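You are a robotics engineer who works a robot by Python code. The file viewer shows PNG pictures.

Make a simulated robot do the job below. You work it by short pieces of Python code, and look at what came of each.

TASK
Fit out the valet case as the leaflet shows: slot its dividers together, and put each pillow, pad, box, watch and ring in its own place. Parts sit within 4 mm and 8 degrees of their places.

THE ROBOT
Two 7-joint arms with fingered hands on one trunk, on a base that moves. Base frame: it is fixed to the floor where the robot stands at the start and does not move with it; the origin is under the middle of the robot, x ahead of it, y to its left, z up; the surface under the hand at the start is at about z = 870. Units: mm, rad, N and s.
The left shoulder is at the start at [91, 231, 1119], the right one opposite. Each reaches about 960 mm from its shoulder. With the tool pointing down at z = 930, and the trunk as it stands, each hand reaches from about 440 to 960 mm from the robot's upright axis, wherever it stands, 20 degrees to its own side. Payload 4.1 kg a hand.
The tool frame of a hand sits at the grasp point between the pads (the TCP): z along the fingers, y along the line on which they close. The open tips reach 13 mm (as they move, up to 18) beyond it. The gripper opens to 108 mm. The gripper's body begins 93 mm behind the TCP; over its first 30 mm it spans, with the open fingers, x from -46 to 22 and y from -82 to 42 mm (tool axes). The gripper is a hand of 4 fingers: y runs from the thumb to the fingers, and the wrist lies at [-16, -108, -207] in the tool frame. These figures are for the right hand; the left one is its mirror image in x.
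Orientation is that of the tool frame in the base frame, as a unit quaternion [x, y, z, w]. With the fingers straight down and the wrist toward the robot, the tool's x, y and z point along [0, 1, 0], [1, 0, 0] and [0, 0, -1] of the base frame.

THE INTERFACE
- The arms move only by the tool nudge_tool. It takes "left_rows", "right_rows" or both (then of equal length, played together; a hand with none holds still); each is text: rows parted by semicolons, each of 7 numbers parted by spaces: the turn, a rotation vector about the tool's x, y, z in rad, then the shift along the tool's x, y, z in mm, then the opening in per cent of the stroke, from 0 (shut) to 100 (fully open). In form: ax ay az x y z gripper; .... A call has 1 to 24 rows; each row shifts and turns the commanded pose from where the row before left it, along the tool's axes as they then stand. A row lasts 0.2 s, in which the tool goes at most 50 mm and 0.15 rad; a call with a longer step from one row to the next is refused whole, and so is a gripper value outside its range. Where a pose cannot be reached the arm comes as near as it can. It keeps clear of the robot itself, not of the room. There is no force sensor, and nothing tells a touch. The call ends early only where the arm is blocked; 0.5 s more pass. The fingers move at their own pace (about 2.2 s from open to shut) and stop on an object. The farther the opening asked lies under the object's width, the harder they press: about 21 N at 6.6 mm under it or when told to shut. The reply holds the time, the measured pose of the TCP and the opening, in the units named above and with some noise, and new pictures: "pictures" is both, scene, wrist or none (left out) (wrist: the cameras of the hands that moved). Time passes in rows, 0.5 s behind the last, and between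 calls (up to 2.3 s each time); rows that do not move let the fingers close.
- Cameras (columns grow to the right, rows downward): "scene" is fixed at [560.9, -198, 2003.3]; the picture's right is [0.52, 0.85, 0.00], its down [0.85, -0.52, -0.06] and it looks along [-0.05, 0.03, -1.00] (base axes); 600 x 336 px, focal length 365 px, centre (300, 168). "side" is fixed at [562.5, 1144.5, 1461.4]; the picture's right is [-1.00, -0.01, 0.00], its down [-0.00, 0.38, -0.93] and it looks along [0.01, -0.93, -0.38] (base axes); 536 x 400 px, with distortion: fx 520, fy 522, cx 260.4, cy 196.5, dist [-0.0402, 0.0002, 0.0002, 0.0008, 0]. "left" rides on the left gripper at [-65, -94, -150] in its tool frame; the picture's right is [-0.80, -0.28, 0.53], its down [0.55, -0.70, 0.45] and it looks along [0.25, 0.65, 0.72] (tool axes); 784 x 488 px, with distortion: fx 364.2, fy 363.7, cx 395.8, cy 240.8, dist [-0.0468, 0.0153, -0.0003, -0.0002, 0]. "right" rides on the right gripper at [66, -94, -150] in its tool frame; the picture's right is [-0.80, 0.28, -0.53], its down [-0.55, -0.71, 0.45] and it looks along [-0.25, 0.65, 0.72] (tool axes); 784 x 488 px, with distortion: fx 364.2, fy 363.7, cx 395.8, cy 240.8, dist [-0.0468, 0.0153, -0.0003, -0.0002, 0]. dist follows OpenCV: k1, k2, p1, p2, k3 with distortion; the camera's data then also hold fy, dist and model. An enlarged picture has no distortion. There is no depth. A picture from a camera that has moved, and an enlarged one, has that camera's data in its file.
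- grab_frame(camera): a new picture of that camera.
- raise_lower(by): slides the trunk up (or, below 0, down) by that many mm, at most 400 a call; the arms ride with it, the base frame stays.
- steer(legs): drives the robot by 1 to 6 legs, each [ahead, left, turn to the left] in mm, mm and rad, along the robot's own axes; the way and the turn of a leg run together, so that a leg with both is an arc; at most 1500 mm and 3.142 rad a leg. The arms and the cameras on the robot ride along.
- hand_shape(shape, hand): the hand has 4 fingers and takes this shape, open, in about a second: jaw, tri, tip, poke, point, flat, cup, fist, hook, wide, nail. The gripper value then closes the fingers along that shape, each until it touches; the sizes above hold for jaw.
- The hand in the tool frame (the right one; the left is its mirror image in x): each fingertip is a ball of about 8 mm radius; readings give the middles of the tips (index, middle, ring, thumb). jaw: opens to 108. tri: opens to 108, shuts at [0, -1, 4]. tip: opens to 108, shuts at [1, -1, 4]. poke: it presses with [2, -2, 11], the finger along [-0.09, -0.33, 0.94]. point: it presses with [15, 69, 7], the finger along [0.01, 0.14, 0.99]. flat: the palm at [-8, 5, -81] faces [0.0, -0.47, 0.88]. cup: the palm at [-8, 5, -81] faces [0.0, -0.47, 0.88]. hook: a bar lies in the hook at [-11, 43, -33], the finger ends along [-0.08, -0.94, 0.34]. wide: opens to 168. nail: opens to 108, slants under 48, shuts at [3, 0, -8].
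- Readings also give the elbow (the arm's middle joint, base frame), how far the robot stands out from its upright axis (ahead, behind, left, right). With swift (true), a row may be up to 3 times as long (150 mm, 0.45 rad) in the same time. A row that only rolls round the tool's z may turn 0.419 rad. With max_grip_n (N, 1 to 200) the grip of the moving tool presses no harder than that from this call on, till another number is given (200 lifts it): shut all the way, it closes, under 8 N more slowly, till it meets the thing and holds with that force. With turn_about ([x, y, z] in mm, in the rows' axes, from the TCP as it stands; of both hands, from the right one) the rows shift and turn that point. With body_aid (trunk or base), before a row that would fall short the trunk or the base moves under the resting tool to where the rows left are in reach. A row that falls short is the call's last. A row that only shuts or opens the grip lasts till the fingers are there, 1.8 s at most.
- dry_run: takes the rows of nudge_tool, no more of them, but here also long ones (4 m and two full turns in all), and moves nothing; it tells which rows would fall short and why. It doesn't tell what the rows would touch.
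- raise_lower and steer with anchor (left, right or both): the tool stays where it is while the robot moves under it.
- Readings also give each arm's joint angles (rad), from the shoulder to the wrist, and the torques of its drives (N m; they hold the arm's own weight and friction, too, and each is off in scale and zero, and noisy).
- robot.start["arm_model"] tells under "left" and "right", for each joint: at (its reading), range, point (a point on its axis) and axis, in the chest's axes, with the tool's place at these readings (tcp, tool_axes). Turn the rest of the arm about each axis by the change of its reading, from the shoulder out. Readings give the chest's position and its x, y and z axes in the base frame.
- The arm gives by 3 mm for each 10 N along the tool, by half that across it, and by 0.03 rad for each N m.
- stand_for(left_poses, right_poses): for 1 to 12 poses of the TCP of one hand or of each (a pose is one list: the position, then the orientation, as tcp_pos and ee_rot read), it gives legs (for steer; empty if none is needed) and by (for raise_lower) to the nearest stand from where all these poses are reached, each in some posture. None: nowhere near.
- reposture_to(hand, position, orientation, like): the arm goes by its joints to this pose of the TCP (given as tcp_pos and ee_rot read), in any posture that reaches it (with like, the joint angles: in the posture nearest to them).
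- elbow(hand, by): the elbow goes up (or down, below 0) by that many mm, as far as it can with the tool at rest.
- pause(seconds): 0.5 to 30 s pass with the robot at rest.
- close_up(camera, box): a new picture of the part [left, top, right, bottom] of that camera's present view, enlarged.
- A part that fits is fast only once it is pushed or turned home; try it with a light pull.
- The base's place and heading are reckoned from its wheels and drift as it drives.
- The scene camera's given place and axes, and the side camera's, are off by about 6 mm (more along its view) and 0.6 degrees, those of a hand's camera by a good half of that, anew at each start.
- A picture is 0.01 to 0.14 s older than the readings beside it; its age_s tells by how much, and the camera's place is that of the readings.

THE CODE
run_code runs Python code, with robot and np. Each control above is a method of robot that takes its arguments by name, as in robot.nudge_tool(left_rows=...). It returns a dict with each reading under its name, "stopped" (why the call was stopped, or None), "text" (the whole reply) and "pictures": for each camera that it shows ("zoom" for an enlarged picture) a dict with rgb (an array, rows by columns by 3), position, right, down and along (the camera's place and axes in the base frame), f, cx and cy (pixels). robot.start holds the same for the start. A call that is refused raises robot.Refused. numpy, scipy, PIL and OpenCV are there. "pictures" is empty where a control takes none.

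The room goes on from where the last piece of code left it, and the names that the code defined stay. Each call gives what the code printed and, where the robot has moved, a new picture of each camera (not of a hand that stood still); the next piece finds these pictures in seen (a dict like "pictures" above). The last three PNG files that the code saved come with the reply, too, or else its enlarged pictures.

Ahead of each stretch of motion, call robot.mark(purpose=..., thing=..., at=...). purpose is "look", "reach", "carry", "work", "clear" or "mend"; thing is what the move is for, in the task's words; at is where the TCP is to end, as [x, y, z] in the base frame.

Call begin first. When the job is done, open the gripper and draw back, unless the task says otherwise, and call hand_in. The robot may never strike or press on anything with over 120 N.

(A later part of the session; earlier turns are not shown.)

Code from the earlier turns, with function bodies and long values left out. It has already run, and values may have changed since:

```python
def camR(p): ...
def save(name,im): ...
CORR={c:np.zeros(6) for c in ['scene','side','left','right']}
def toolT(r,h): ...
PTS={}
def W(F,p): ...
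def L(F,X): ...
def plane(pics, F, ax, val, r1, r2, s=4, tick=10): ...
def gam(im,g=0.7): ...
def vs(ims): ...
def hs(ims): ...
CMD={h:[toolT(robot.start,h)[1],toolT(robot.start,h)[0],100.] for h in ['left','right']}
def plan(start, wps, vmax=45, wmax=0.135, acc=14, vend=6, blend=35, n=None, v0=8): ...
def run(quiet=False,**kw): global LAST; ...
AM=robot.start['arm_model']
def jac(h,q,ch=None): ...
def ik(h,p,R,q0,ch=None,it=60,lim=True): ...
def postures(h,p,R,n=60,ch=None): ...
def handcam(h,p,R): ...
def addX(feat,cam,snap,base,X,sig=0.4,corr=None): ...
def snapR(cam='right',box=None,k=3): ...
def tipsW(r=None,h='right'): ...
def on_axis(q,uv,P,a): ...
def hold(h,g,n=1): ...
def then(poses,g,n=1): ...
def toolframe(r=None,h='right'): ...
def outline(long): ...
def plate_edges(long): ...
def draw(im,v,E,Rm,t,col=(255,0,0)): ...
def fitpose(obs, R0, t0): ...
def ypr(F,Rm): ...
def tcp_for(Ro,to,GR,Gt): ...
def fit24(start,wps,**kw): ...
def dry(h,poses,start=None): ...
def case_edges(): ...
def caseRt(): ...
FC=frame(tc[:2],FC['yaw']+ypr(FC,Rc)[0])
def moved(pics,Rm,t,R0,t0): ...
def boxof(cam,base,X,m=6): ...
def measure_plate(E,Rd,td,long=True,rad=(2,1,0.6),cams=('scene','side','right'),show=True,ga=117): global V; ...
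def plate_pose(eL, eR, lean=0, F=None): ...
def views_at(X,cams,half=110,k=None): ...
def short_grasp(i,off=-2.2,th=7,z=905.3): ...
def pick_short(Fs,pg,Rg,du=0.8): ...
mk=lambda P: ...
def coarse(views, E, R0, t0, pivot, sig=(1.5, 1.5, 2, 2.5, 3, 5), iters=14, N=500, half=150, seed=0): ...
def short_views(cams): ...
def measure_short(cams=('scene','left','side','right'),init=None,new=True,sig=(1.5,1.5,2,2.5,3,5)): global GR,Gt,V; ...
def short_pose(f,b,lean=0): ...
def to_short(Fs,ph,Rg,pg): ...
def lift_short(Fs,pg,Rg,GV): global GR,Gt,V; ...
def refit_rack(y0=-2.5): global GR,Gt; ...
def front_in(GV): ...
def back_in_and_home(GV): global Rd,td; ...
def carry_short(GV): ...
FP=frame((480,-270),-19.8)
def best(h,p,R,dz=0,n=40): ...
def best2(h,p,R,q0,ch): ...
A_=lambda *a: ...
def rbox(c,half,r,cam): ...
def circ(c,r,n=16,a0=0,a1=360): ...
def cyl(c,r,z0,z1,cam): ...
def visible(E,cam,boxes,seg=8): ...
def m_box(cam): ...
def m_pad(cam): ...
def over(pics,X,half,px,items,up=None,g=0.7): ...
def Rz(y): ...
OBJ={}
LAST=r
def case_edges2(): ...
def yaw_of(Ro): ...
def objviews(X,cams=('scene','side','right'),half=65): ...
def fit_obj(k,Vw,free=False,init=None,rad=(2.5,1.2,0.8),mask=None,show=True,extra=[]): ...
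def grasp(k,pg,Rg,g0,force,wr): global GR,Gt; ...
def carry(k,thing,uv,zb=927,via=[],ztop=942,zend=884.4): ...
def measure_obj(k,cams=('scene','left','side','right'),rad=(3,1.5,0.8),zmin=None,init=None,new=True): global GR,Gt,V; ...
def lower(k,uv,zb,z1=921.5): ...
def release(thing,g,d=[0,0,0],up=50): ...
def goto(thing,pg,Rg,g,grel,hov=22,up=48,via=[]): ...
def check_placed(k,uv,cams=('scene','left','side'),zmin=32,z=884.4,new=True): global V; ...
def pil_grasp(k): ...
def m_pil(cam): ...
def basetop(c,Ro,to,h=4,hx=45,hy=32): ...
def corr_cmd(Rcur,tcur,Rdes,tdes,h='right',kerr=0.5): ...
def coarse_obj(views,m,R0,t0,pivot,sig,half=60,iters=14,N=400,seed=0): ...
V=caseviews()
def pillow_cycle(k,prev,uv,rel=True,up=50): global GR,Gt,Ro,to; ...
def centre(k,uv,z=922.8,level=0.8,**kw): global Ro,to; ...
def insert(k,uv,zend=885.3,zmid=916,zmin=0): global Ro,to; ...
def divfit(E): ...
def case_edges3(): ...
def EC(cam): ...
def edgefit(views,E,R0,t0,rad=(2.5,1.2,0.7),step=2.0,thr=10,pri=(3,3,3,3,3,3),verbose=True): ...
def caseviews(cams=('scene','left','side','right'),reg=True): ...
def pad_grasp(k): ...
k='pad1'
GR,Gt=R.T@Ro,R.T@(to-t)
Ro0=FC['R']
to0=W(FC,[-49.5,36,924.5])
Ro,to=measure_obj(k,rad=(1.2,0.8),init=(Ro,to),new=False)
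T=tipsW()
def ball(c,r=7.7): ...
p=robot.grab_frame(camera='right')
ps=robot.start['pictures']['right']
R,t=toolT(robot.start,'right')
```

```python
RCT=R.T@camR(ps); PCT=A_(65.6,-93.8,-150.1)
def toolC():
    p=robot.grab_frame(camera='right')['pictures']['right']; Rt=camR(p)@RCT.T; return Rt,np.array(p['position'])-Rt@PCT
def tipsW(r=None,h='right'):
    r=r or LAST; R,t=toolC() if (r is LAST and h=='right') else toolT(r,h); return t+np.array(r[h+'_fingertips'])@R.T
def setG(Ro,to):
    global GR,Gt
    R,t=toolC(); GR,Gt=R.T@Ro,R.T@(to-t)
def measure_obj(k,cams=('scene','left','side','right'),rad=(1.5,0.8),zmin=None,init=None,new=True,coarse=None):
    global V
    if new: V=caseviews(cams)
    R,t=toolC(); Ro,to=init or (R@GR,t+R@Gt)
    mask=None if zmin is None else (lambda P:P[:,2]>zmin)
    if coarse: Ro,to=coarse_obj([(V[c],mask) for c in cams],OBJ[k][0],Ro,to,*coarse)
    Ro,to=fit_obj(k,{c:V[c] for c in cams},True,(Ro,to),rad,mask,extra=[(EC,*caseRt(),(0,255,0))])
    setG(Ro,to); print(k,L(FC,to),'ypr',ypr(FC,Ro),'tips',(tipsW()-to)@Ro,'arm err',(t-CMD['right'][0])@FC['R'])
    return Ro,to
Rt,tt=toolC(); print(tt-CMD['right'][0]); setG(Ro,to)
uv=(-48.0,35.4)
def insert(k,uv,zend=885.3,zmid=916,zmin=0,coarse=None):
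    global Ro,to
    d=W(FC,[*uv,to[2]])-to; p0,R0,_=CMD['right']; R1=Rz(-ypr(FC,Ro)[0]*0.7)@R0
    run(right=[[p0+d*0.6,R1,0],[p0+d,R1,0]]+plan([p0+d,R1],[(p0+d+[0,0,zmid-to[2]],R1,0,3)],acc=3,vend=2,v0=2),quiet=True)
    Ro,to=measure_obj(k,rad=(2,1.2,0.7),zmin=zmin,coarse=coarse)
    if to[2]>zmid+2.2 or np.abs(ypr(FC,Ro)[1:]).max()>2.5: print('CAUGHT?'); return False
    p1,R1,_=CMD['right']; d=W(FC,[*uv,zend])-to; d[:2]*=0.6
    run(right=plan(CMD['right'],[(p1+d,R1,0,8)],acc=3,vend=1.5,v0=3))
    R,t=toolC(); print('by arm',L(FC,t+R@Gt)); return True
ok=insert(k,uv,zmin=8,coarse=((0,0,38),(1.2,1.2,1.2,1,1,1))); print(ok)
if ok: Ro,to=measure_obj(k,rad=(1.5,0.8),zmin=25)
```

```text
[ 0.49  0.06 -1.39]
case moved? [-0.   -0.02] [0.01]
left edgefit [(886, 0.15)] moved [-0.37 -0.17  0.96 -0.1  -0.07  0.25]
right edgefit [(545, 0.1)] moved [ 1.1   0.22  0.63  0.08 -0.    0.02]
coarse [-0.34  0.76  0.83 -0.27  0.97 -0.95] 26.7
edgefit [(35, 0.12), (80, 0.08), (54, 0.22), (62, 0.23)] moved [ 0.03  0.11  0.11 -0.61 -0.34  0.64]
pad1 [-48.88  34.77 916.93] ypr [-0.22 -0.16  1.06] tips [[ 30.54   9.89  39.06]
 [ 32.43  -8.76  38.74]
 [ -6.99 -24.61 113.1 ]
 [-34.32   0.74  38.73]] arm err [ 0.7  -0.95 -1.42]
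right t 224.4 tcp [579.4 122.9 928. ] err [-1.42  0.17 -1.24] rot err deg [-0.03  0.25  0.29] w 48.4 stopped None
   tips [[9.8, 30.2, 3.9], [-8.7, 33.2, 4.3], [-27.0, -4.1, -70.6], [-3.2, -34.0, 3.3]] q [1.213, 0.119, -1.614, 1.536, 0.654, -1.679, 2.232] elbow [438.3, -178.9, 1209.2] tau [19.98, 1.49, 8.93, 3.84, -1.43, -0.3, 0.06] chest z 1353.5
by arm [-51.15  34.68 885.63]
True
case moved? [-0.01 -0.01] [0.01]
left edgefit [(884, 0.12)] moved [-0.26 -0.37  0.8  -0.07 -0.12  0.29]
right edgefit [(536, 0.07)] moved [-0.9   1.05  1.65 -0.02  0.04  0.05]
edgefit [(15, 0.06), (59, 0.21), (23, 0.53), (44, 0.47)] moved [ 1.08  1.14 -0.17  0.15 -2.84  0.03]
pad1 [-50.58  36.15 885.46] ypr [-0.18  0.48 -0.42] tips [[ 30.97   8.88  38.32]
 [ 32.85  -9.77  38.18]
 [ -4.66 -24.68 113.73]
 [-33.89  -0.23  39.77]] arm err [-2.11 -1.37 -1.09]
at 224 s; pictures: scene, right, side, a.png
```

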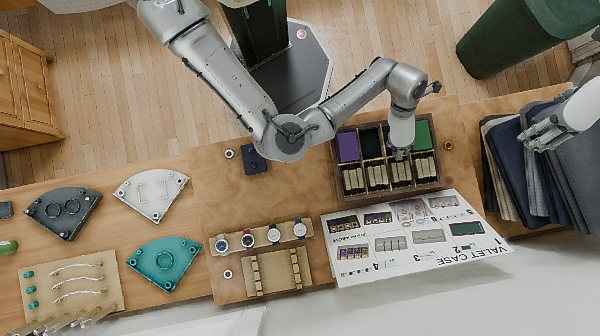

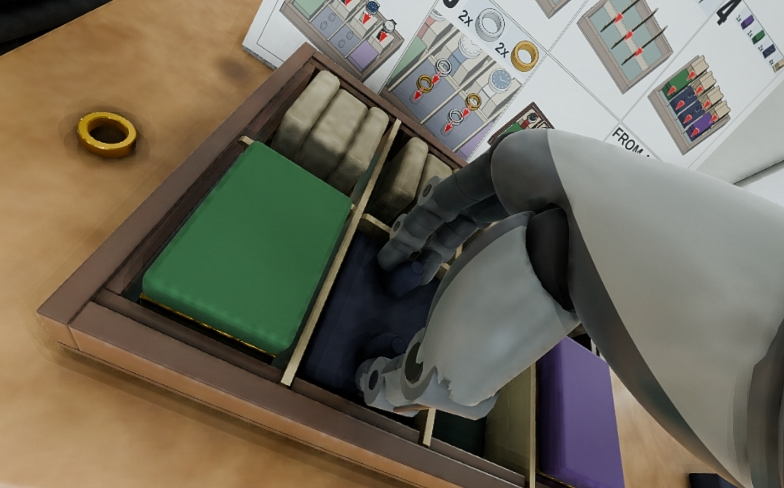

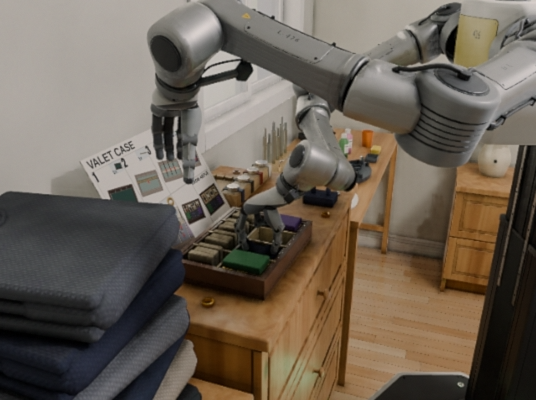

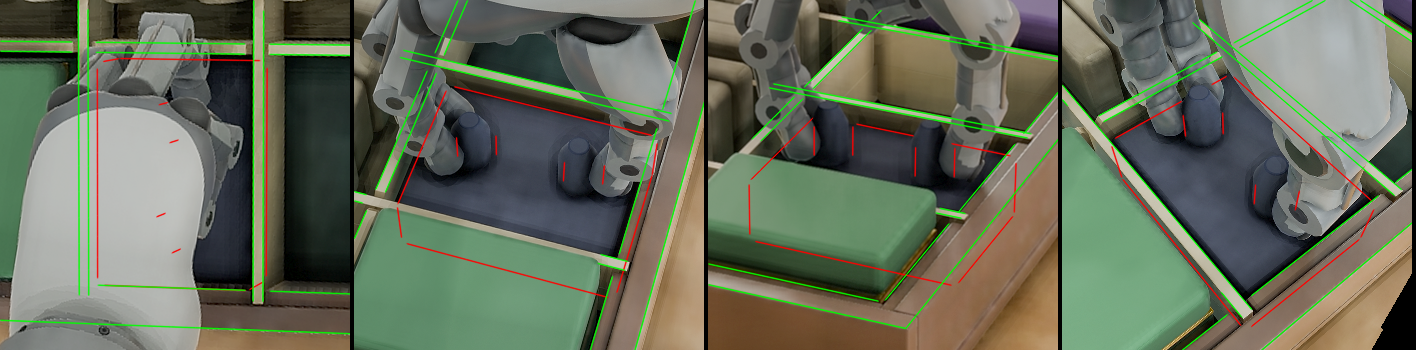

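```python
def cone(c,r0,z0,r1,z1,cam):
    c=A_(*c); w=cam[:2]-c; d=np.linalg.norm(w); w/=d; n=A_(-w[1],w[0]); k=(r0-r1)/(z1-z0)
    s=np.clip((r0-k*(cam[2]-z0))/d,-0.98,0.98); out=[]
    for sg in(-1,1):
        e=s*w+sg*np.sqrt(1-s*s)*n; out.append((A_(*(c+r0*e),z0),A_(*(c+r1*e),z1),None))
    return out
def m_peg(cam,c=(0,0)): return cyl(c,7.75,30,42,cam)+cone(c,7.75,42,4,52,cam)+circ((*c,52),4,8)
def m_pegs(cam): return m_peg(cam,(22,0))+m_peg(cam,(-22,0))
def fit_pegs(uv,cams=('left','side','right'),z=885.5,co=True):
    Ro,to=FC['R'],W(FC,[*uv,z])
    if co: Ro,to=coarse_obj([(V[c],None) for c in cams],m_pegs,Ro,to,(0,0,45),(1.5,1.5,1,0.05,0.05,1),half=40)
    Ro,to=edgefit([(V[c],None) for c in cams],m_pegs,Ro,to,rad=(1.2,0.7),step=1.5,thr=5,pri=(3,3,2,.01,.01,4))
    print('pegs',L(FC,to),ypr(FC,Ro))
    save('c.png',hs([over(V[c],to+[0,0,42],42,480,[(m_pegs,Ro,to,(255,0,0))],up=FC['R'][:,0] if c=='scene' else [0,0,1],g=0.5) for c in cams])); return Ro,to
Ro,to=fit_pegs(uv)
```

```text
coarse [-0.29 -0.74 -0.77  0.01  0.02  0.  ] 17.9
edgefit [(87, 0.24), (71, 0.3), (89, 0.23)] moved [ 0.12 -0.1   0.18  0.    0.    0.09]
pegs [-48.15  34.62 884.91] [0.05 0.01 0.02]
at 224 s; pictures: c.png
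```

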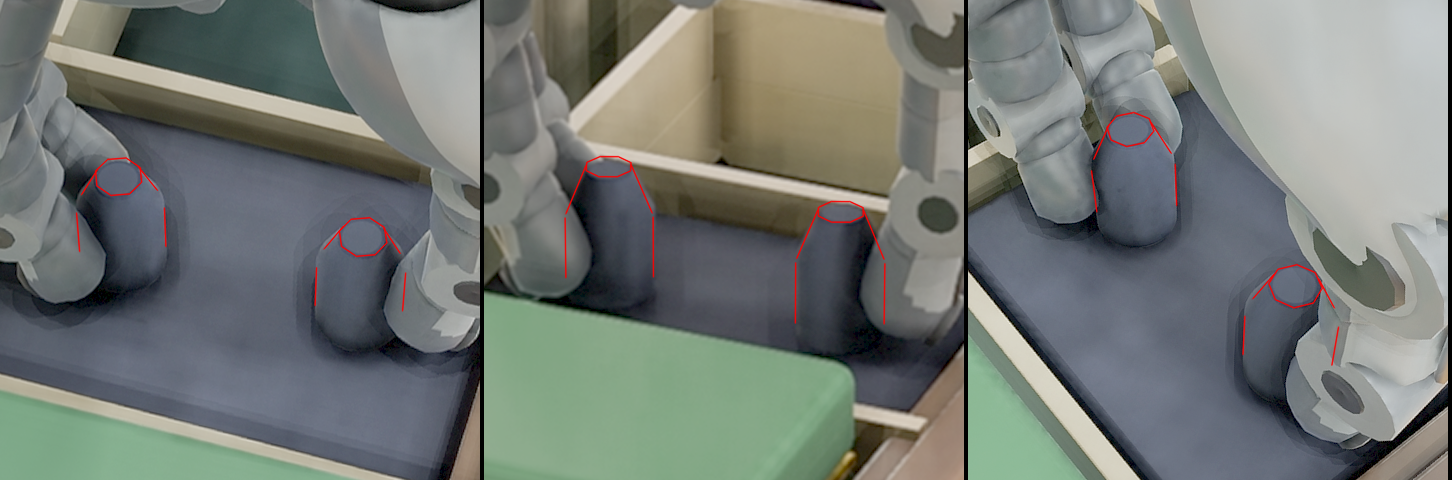

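```python
OBJ['pad1'][1:]=[Ro,to]
release('pad',58)
k='pad2'; pg,Rg=pad_grasp(k); print(pg)
goto('pad',pg,Rg,67,58,hov=22)
V=caseviews(('scene','left','side')); Ro,to=fit_pegs(uv,('scene','left','side')); OBJ['pad1'][1:]=[Ro,to]
Vw=objviews(OBJ[k][2]+[0,0,25]); Ro,to=fit_obj(k,Vw); print(to-OBJ[k][2],ypr(FP,Ro),(tipsW()-to)@Ro)
```

```text
[ 405.94 -269.18  913.3 ]
18 every row is in reach
right t 230.3 tcp [ 404.2 -270.9  934.6] err [-1.74 -1.72 -0.7 ] rot err deg [0.19 0.13 0.05] w 72.8 stopped None
   tips [[9.9, 45.2, 5.1], [-10.1, 44.1, 4.1], [-27.0, -7.3, -60.2], [-4.4, -44.0, 3.4]] q [0.077, 0.923, -0.941, 2.449, -0.087, -1.653, 1.553] elbow [112.3, -529.4, 1105.9] tau [5.57, 8.48, 5.74, 8.52, -1.49, 0.25, 0.09] chest z 1352.3
case moved? [ 0.01 -0.01] [0.]
left edgefit [(1220, 0.08)] moved [ 1.41 -0.57  0.27 -0.08 -0.2   0.28]
coarse [-0.27 -1.12 -0.99 -0.03 -0.    0.39] 21.6
edgefit [(85, 0.18), (92, 0.2), (88, 0.24)] moved [ 0.03 -0.1   0.11  0.    0.    0.27]
pegs [-48.2   34.18 884.62] [ 0.55 -0.03 -0.  ]
edgefit [(105, 0.29), (125, 0.09), (159, 0.38)] moved [-0.4   0.49  0.    0.    0.    0.35]
[-0.4   0.49  0.  ] [0.16 0.   0.  ] [[ 43.71   6.22  56.55]
 [ 41.59 -13.7   57.48]
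 [-10.28 -28.19 121.99]
 [-46.1   -3.47  58.68]]
at 230 s; pictures: scene, right, side, c.png, a.png
```

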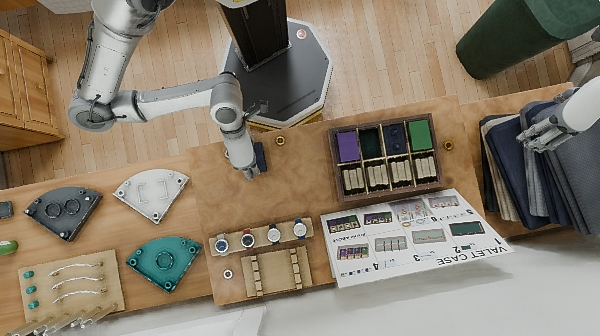

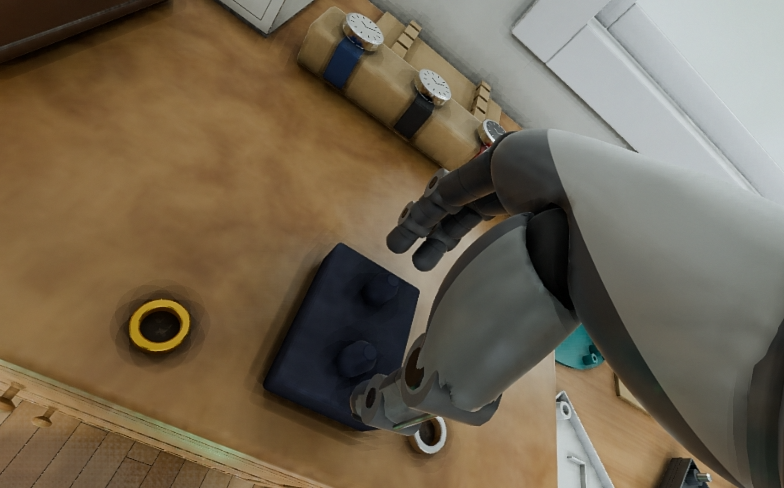

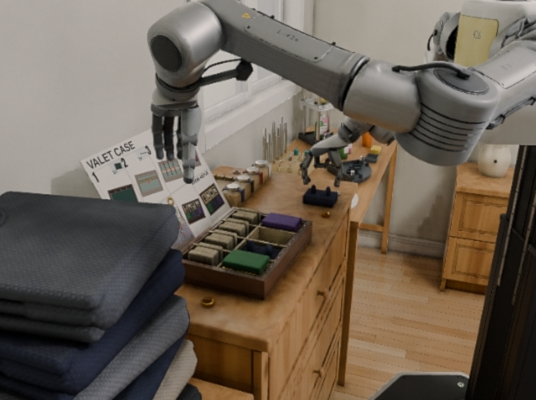

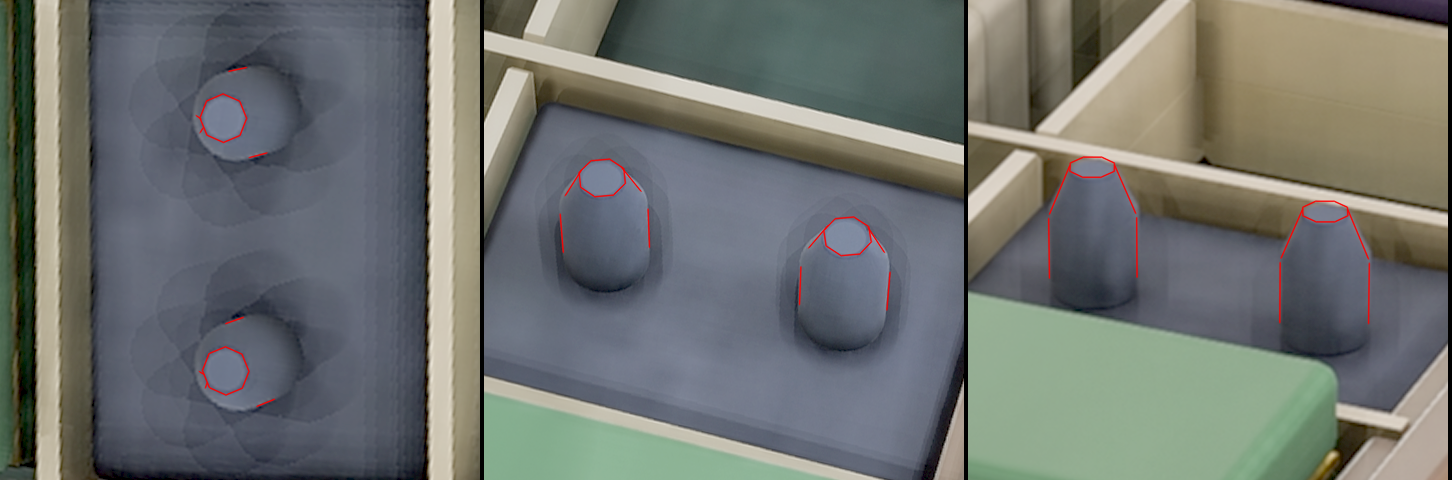

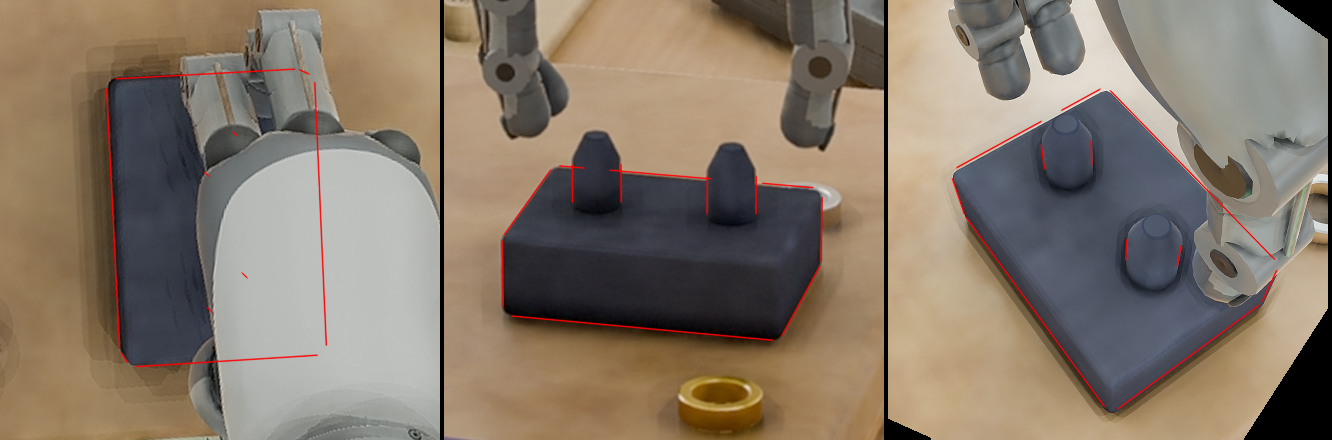

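```python
R1,t1=edgefit([(Vw['right'],None)],m_pad,Ro,to,rad=(2,1.2,0.8),pri=(3,3,3,.01,.01,4)); print(t1-to,ypr(FP,R1))
Rt,tt=toolC(); print('pad in tool',Rt.T@(t1-tt), 'arm err',tt-CMD['right'][0])
R2,t2=edgefit([(Vw[c],None) for c in('scene','side')],m_pad,Ro,to,rad=(2,1.2,0.8),pri=(3,3,3,.01,.01,4)); print(t2-to,ypr(FP,R2))
```

```text
edgefit [(165, 0.11)] moved [-1.63  2.22  1.56  0.    0.   -0.83]
[-1.63  2.22  1.56] [-0.31  0.    0.  ]
pad in tool [ 2.66 -0.2  60.31] arm err [-2.17 -2.09 -2.44]
edgefit [(99, 0.09), (124, 0.06)] moved [ 0.15 -0.35 -0.47  0.    0.   -0.37]
[ 0.15 -0.35 -0.47] [-0.05  0.    0.  ]
at 230 s; pictures: none, as the robot has not moved
```

```python
p0,R0,_=CMD['right']; pg=p0+R0@A_(3.5,-1.2,19.6); Rg=R0
OBJ[k][1:]=[R1,t1]
grasp(k,pg,Rg,67,12,(46,62))
Vw=objviews(OBJ[k][2]+[0,0,25],('scene','side','right'))
R1,t1=edgefit([(Vw['right'],None)],m_pad,R1,t1,rad=(2.5,1.5,0.8),pri=(3,3,3,.01,.01,4)); setG(R1,t1); print(Gt,ypr(FP,R1),(tipsW()-t1)@R1)
OBJ[k][1:]=[R1,t1]
save('c.png',hs([over(Vw[c],t1+[0,0,25],65,480,[(m_pad,R1,t1,(255,0,0))],up=[0,0,1],g=0.5) for c in ('side','right')]))
```

```text
right t 233.5 tcp [ 403.4 -265.6  914.2] err [-2.78 -0.11 -1.5 ] rot err deg [0.19 0.13 0.05] w 48.0 stopped None
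   tips [[10.4, 28.2, 3.4], [-9.8, 34.9, 4.7], [-26.7, -8.3, -65.5], [-3.0, -34.2, 2.6]] q [0.065, 0.895, -0.96, 2.396, -0.126, -1.616, 1.559] elbow [111.0, -524.6, 1094.6] tau [6.3, 7.52, 5.09, 8.03, -1.44, 0.3, 0.16] chest z 1352.3
edgefit [(128, 0.08)] moved [-0.21  1.53  0.29  0.    0.   -0.16]
[-1.07 -0.56 41.1 ] [-0.41  0.    0.  ] [[ 29.43  10.2   37.55]
 [ 35.3  -10.25  36.16]
 [ -8.11 -25.6  106.58]
 [-33.45  -0.68  38.71]]
at 234 s; pictures: scene, right, side, c.png
```

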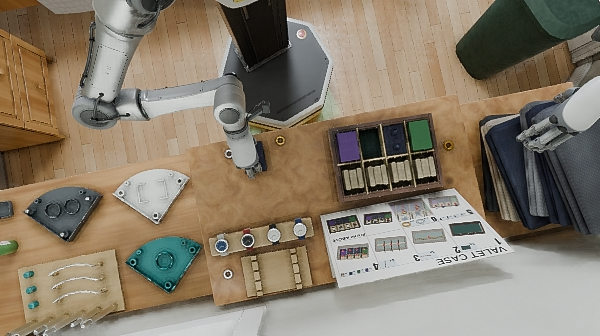

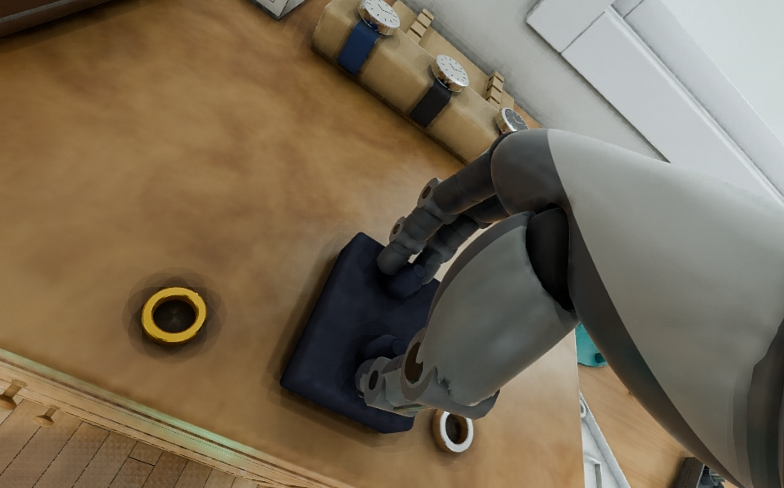

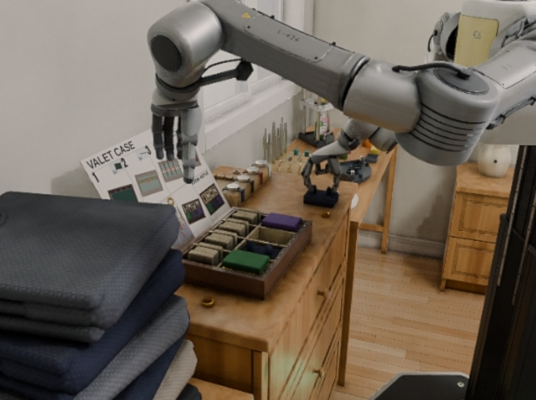

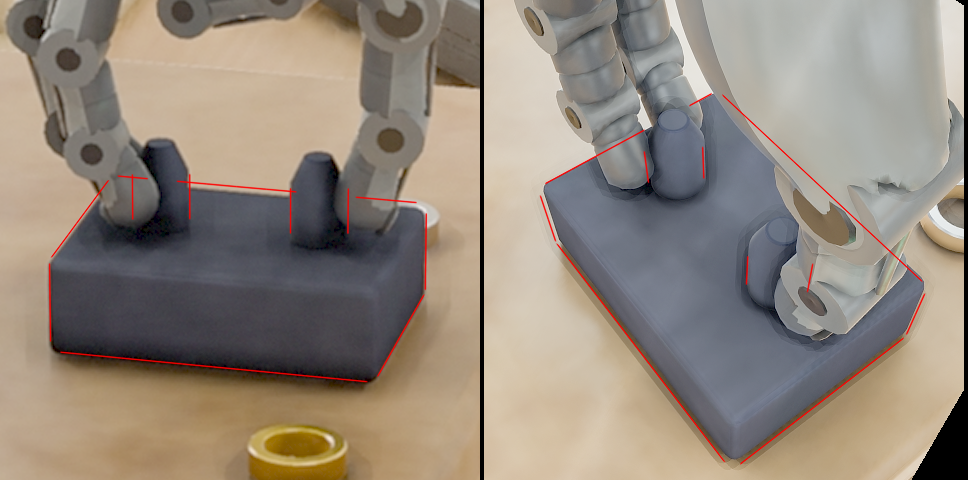

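```python
GR_,Gt_=GR.copy(),Gt.copy(); Gt=A_(-1.2,1.2,42.6)
uv=(-48.0,-36.0); carry(k,'pad',uv,zb=925.5,ztop=942,zend=885.5)
Ro,to=measure_obj(k,rad=(1.2,0.8),coarse=((0,0,38),(2,2,2,2,2,2)))
save('c.png',hs([over(V[c],to+[0,0,22],62,520,[(m_pad,Ro,to,(255,0,0))],up=[0,0,1],g=0.5) for c in ('left','side','right')]))
```

```text
20 every row is in reach
right t 238.8 tcp [551.9  54.6 967.8] err [-0.84 -0.74 -0.31] rot err deg [0.3  0.11 0.14] w 46.5 stopped None
   tips [[10.0, 27.0, 4.3], [-10.4, 34.2, 4.0], [-27.1, -5.4, -71.1], [-2.4, -32.7, 3.2]] q [0.602, 0.009, -0.984, 1.707, -0.147, -1.955, 1.471] elbow [298.5, -192.9, 1043.0] tau [14.24, -5.51, 5.12, 8.15, -1.49, 0.45, -0.06] chest z 1352.6
case moved? [ 0.01 -0.02] [0.01]
left edgefit [(1071, 0.13)] moved [ 1.46  0.25  1.39 -0.05 -0.21  0.3 ]
right edgefit [(750, 0.07)] moved [-0.67  0.51  1.46  0.22 -0.02  0.01]
coarse [ 1.59 -2.   -1.95  1.73  0.48 -0.58] 60.3
edgefit [(85, 0.12), (151, 0.06), (100, 0.09), (142, 0.1)] moved [ 0.03 -0.13 -0.14 -0.71  0.12  0.04]
pad2 [-47.59 -38.41 922.7 ] ypr [-0.25  1.55  0.7 ] tips [[ 24.72  12.18  40.14]
 [ 31.29  -8.42  40.86]
 [ -8.85 -22.38 116.23]
 [-35.33   1.64  41.41]] arm err [-0.72 -1.63 -0.71]
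at 239 s; pictures: scene, right, side, a.png, c.png
```

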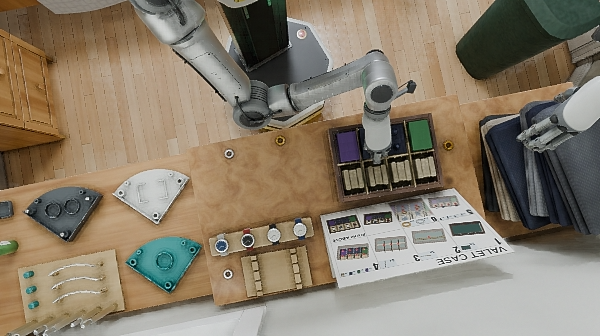

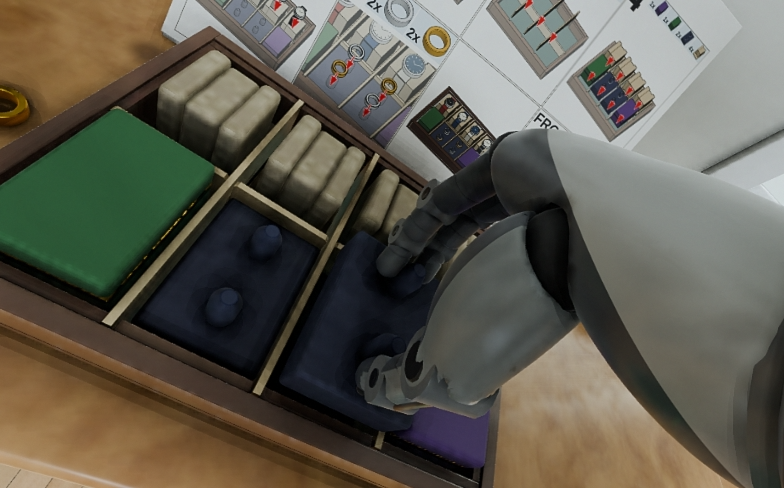

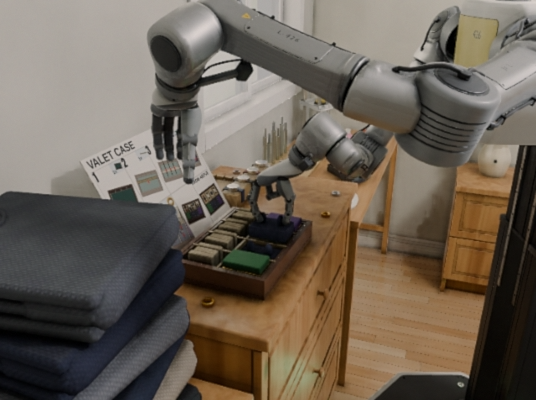

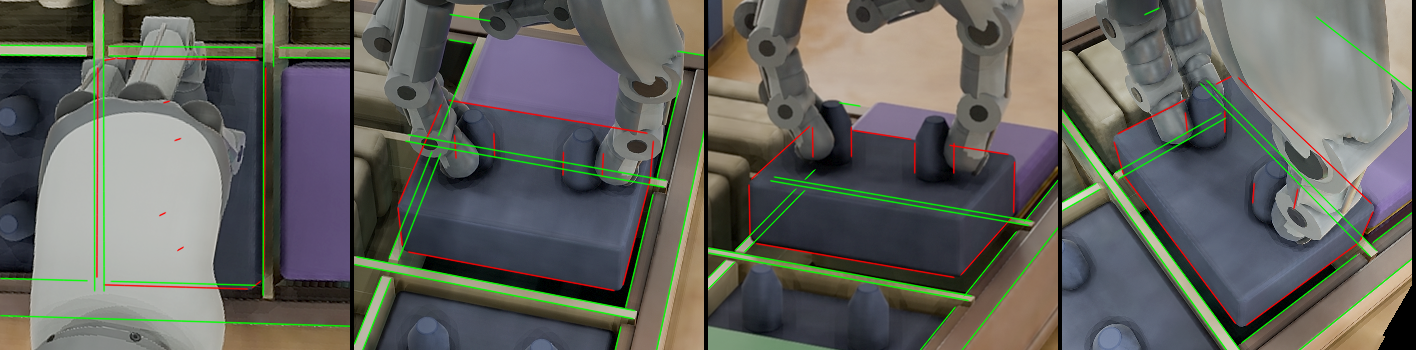

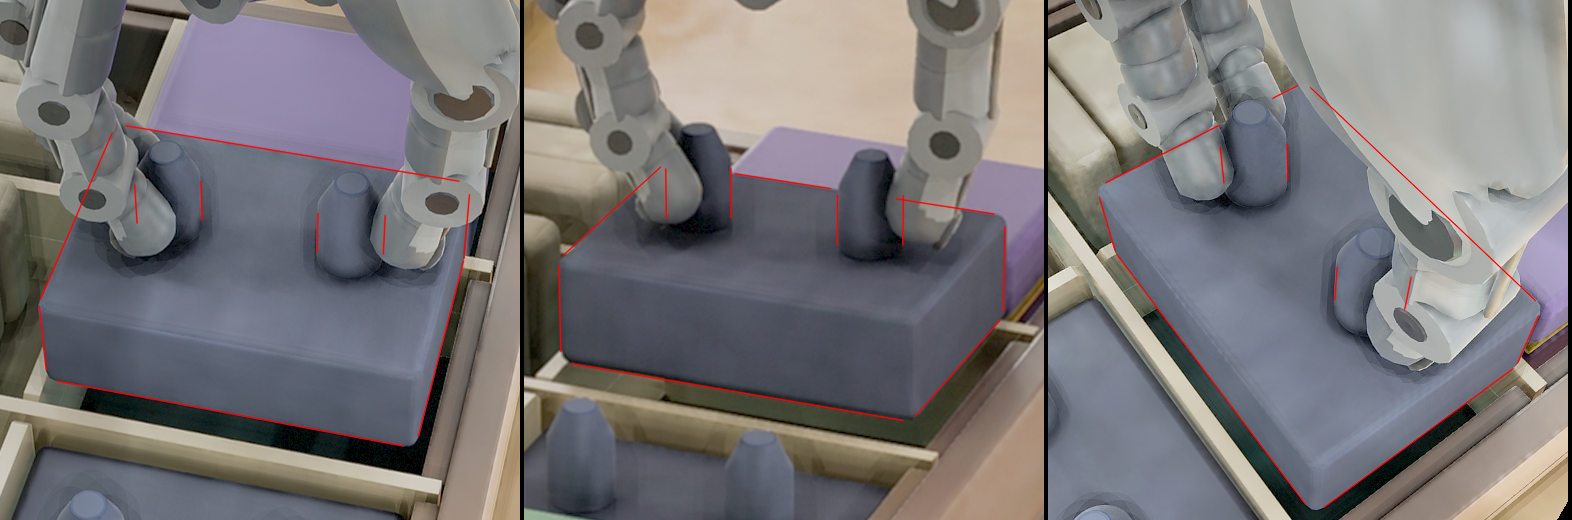

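```python
def insert(k,uv,zend=885.3,zmid=916,zmin=0,coarse=None,tiltmax=2.5):
    global Ro,to
    d=W(FC,[*uv,to[2]])-to; p0,R0,_=CMD['right']; R1=Rz(-ypr(FC,Ro)[0]*0.7)@R0
    run(right=[[p0+d*0.6,R1,0],[p0+d,R1,0]]+plan([p0+d,R1],[(p0+d+[0,0,zmid-to[2]],R1,0,3)],acc=3,vend=2,v0=2),quiet=True)
    Ro,to=measure_obj(k,rad=(1.5,1.0,0.7),zmin=zmin,coarse=coarse)
    if to[2]>zmid+2.2 or np.abs(ypr(FC,Ro)[1:]).max()>tiltmax: print('CAUGHT?'); return False
    p1,R1,_=CMD['right']; d=W(FC,[*uv,zend])-to; d[:2]*=0.6
    run(right=plan(CMD['right'],[(p1+d,R1,0,8)],acc=3,vend=1.5,v0=3))
    return True
ok=insert(k,uv,zend=884.8,zmin=8,coarse=((0,0,38),(1.2,1.2,1.2,1,1,1)),tiltmax=3.2); print(ok)
if ok:
    V=caseviews(); Ro,to=fit_pegs(uv); print((tipsW()-to)@Ro)
print(AM['right']['range'])
```

```text
case moved? [ 0.01 -0.02] [0.01]
left edgefit [(1049, 0.11)] moved [ 1.38  0.34  1.59 -0.06 -0.17  0.26]
right edgefit [(710, 0.07)] moved [ 1.11  1.38  1.9   0.19 -0.18  0.08]
coarse [-1.51 -1.44  0.23 -1.78  1.15 -0.07] 28.1
edgefit [(29, 0.26), (78, 0.04), (46, 0.12), (67, 0.18)] moved [ 0.19  0.19 -0.03 -0.69 -0.52  0.44]
pad2 [-48.94 -35.97 917.13] ypr [ 0.02 -0.49  1.26] tips [[ 26.43  13.03  40.75]
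 [ 32.89  -6.    40.55]
 [ -8.22 -24.1  115.13]
 [-35.17   2.7   41.37]] arm err [0.4  0.76 0.24]
right t 242.0 tcp [552.9  58.2 928.3] err [-0.88  0.71 -0.78] rot err deg [ 0.2   0.05 -0.04] w 47.1 stopped None
   tips [[10.0, 27.0, 4.3], [-8.8, 34.1, 4.3], [-27.1, -5.4, -71.1], [-2.4, -34.2, 2.7]] q [0.564, 0.009, -1.014, 1.63, -0.168, -1.861, 1.504] elbow [287.5, -194.7, 1034.6] tau [14.26, -6.74, 4.16, 8.42, -1.39, 0.54, 0.08] chest z 1352.7
True
case moved? [ 0.01 -0.01] [0.01]
left edgefit [(1107, 0.09)] moved [ 1.44  0.37  1.58 -0.06 -0.18  0.26]
right edgefit [(622, 0.05)] moved [-0.34  0.65  1.65  0.11 -0.04  0.05]
coarse [-0.26  0.37 -0.4  -0.02  0.06  0.09] 17.0
edgefit [(82, 0.26), (68, 0.35), (88, 0.2)] moved [ 0.05 -0.15  0.24  0.    0.    0.28]
pegs [-48.2  -35.76 885.34] [ 0.25 -0.02  0.06]
[[ 25.41  11.83  38.99]
 [ 31.76  -7.23  38.82]
 [ -7.85 -24.46 114.41]
 [-36.22   1.84  41.  ]]
[[-1.15192, 2.96706], [-0.40143, 2.56563], [-2.56563, 2.56563], [0.03491, 2.51327], [-2.86234, 2.86234], [-2.00713, 2.00713], [-3.00197, 3.00197]]
at 242 s; pictures: scene, right, side, a.png, c.png
```

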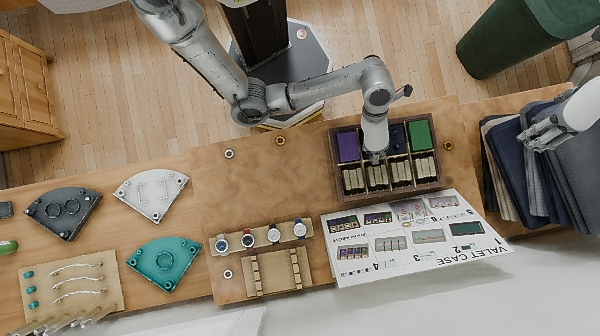

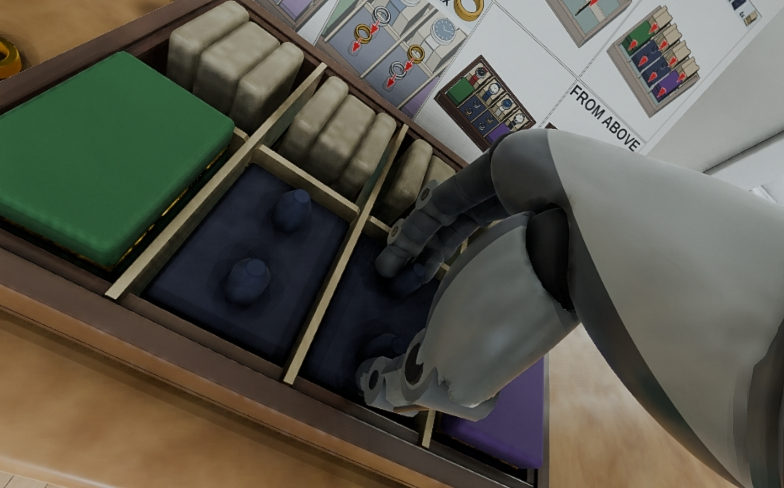

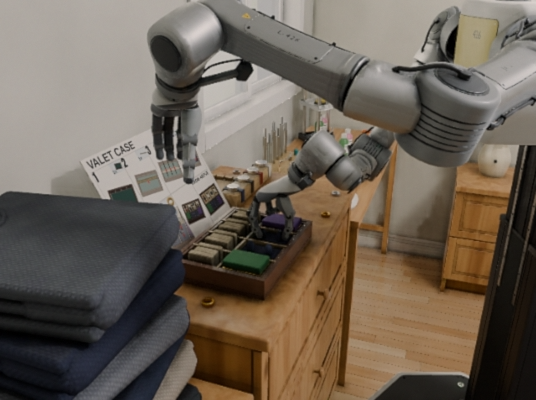

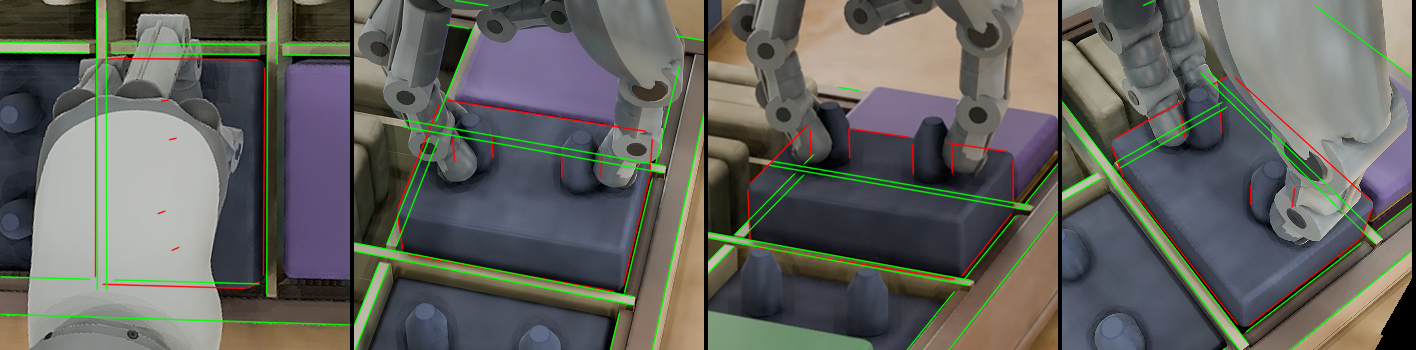

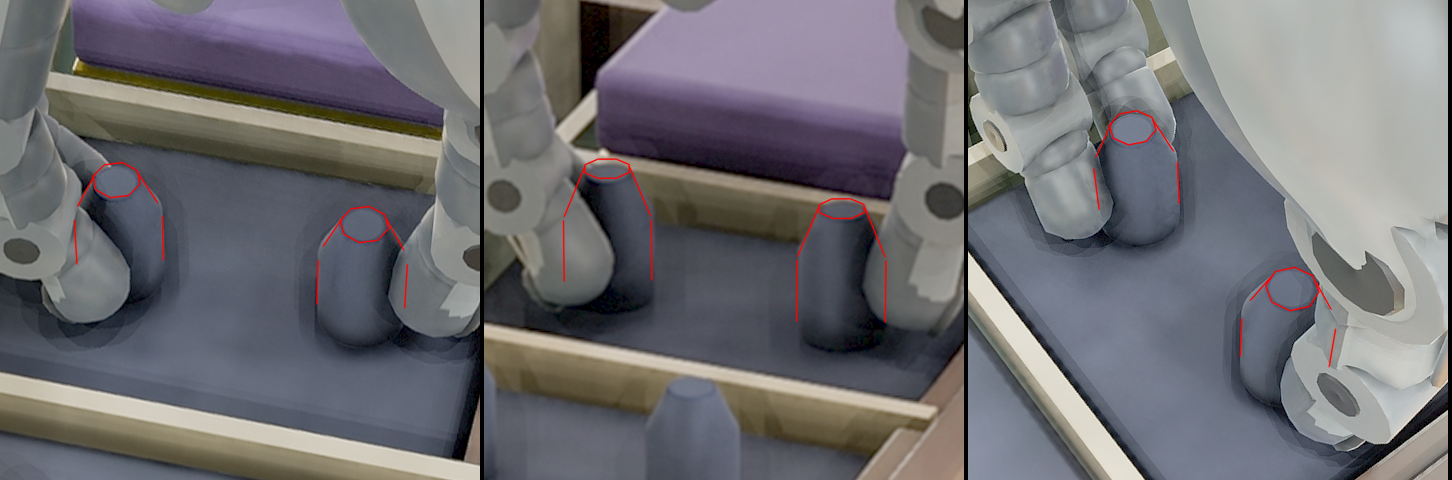

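```python
OBJ['pad2'][1:]=[Ro,to]
release('pad',58)
Xc=W(FP,[167.5,-46,905]); VW=views_at(Xc,('scene','side','left'),half=170)
save('a.png',gam(plane(VW['scene'],FP,'z',925,(110,230),(-200,150),4),0.7))
save('b.png',hs([over(VW[c],PTS['wB']-[0,0,18],60,700,[],up=[0,0,1],g=0.7) for c in ('side','left')]))
print([L(FP,PTS[w]) for w in('wB','wK','wR','wW')])
```

```text
[array([167.46,  71.07, 925.1 ]), array([167.43,  -6.5 , 925.15]), array([167.62, -84.89, 925.23]), array([ 168.05, -162.88,  925.33])]
at 244 s; pictures: scene, right, side, a.png, b.png
```

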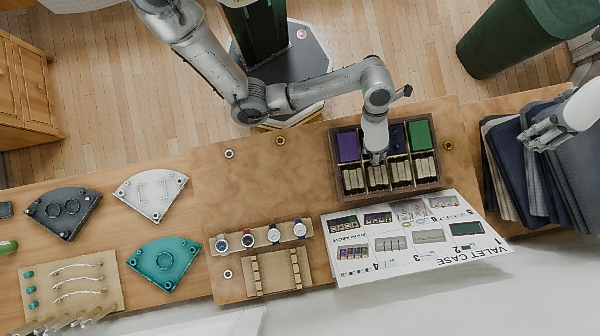

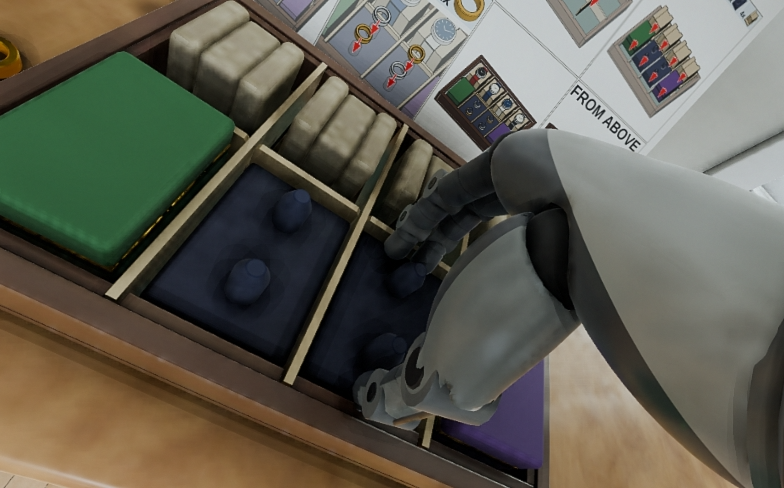

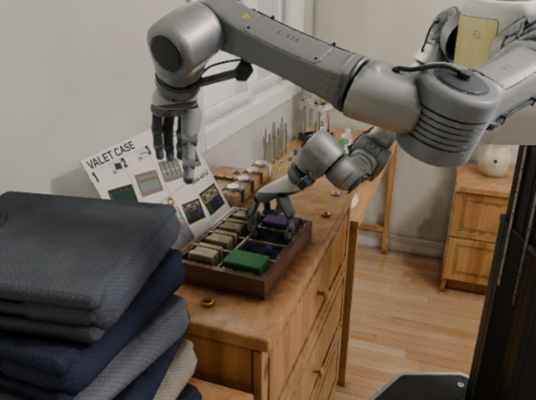

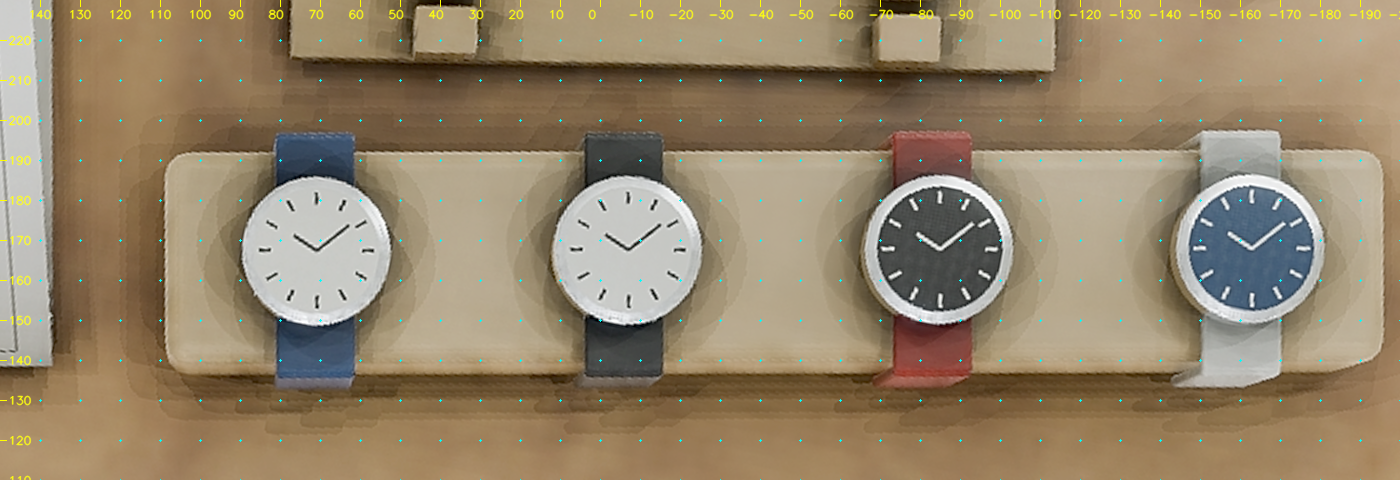

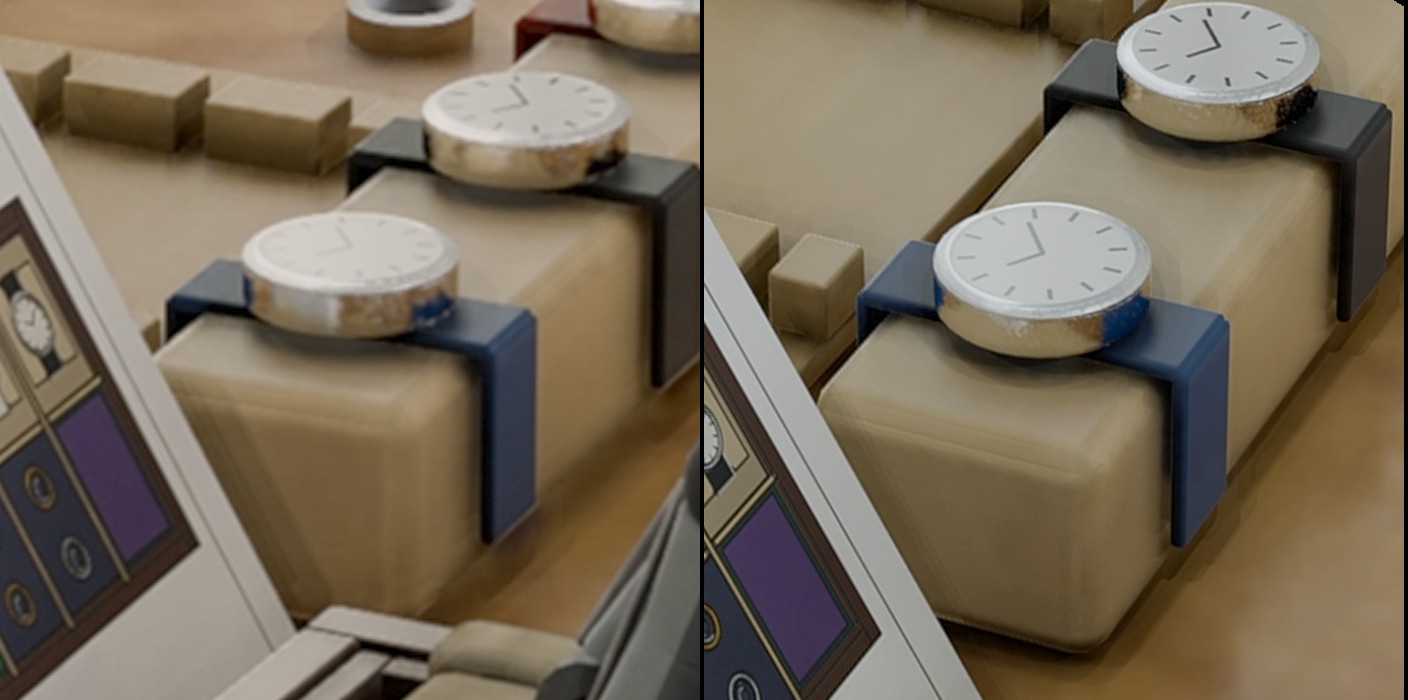

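```python
WP=dict(hu=30.75,hv=10,th=2.7,leg=34,r=18.5,z0=2.7,z1=10.0,zt=11.3)
def m_watch(cam):
    p=WP; hu,hv,th,leg,r=p['hu'],p['hv'],p['th'],p['leg'],p['r']
    Bx=[((0,0,th/2),(hu,hv,th/2))]+[((s*(hu-th/2),0,(th-leg)/2),(th/2,hv,(th+leg)/2)) for s in(-1,1)]
    E=[]
    for i,(c,h) in enumerate(Bx):
        for e in rbox(c,h,0.8,cam):
            m=(e[0]+e[1])/2
            if i==0 and abs(m[0])>hu-2 and m[2]<th/2: continue
            if i>0 and m[2]>0: continue
            E.append(e)
    az=np.degrees(np.arctan2(cam[1],cam[0]))
    D=circ((0,0,p['z0']+0.3),r-0.2,8,az-88,az+88)+circ((0,0,p['z1']+0.3),r-0.3,8,az+92,az+268)
    if cam[2]<1.5*np.hypot(cam[0],cam[1]): D+=cyl((0,0),r,p['z0']+1,p['z1'],cam)
    occ=[(c,A_(*h)-0.7) for c,h in Bx]; do=[((0,0,6.8),A_(a,b,4)) for a,b in((17.5,6),(13,13),(6,17.5))]
    return visible(E,cam,occ+do,seg=5)+D
def show_w(Vw,Ro,to,name='a.png',half=48,px=460,m=None):
    save(name,hs([over(Vw[c],to+[0,0,-8],half,px,[(m or m_watch,Ro,to,(255,0,0))],up=FC['R'][:,0] if c=='scene' else [0,0,1],g=0.7) for c in Vw]))
def wmask(pics,Ro,to,hu=27,hv=400,top=0):
    cam=Ro.T@(pics[0]['position']-to)
    def f(P):
        d=cam-P
        with np.errstate(divide='ignore',invalid='ignore'):
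            t0=(A_(-hu,-hv,-60)-P)/d; t1=(A_(hu,hv,top-0.3)-P)/d
        lo=np.minimum(t0,t1).max(1); hi=np.maximum(t0,t1).min(1); return ~((lo<hi)&(hi>1e-3))
    return f
for w in('wB','wK','wR','wW'):
    Ro,to=FP['R'],PTS[w]-[0,0,11.3]
    Ro,to=edgefit([(VW[c],wmask(VW[c],Ro,to)) for c in VW],m_watch,Ro,to,rad=(1.5,1.0,0.7),step=1.5,pri=(3,3,3,.01,.01,4))
    OBJ[w]=[m_watch,Ro,to]; print(w,L(FP,to),ypr(FP,Ro))
    if w in('wB','wK'): show_w(VW,Ro,to,'a.png' if w=='wB' else 'b.png',px=520)
```

```text
edgefit [(187, 0.13), (143, 0.18), (111, 0.4)] moved [ 0.01 -0.33 -0.21  0.    0.    0.23]
wB [167.58  70.76 913.59] [0.13 0.   0.  ]
edgefit [(184, 0.21), (153, 0.15), (102, 0.41)] moved [ 0.02 -0.78 -0.23  0.    0.    0.3 ]
wK [167.71  -7.22 913.62] [0.17 0.   0.  ]
edgefit [(176, 0.17), (159, 0.24), (13, 0.37)] moved [-0.01 -0.41 -0.41  0.    0.   -0.64]
wR [167.75 -85.28 913.51] [-0.37  0.    0.  ]
edgefit [(181, 0.17), (142, 0.21)] moved [-0.18  0.25 -0.33  0.    0.    0.32]
wW [ 167.8  -162.71  913.7 ] [0.18 0.   0.  ]
at 244 s; pictures: a.png, b.png
```

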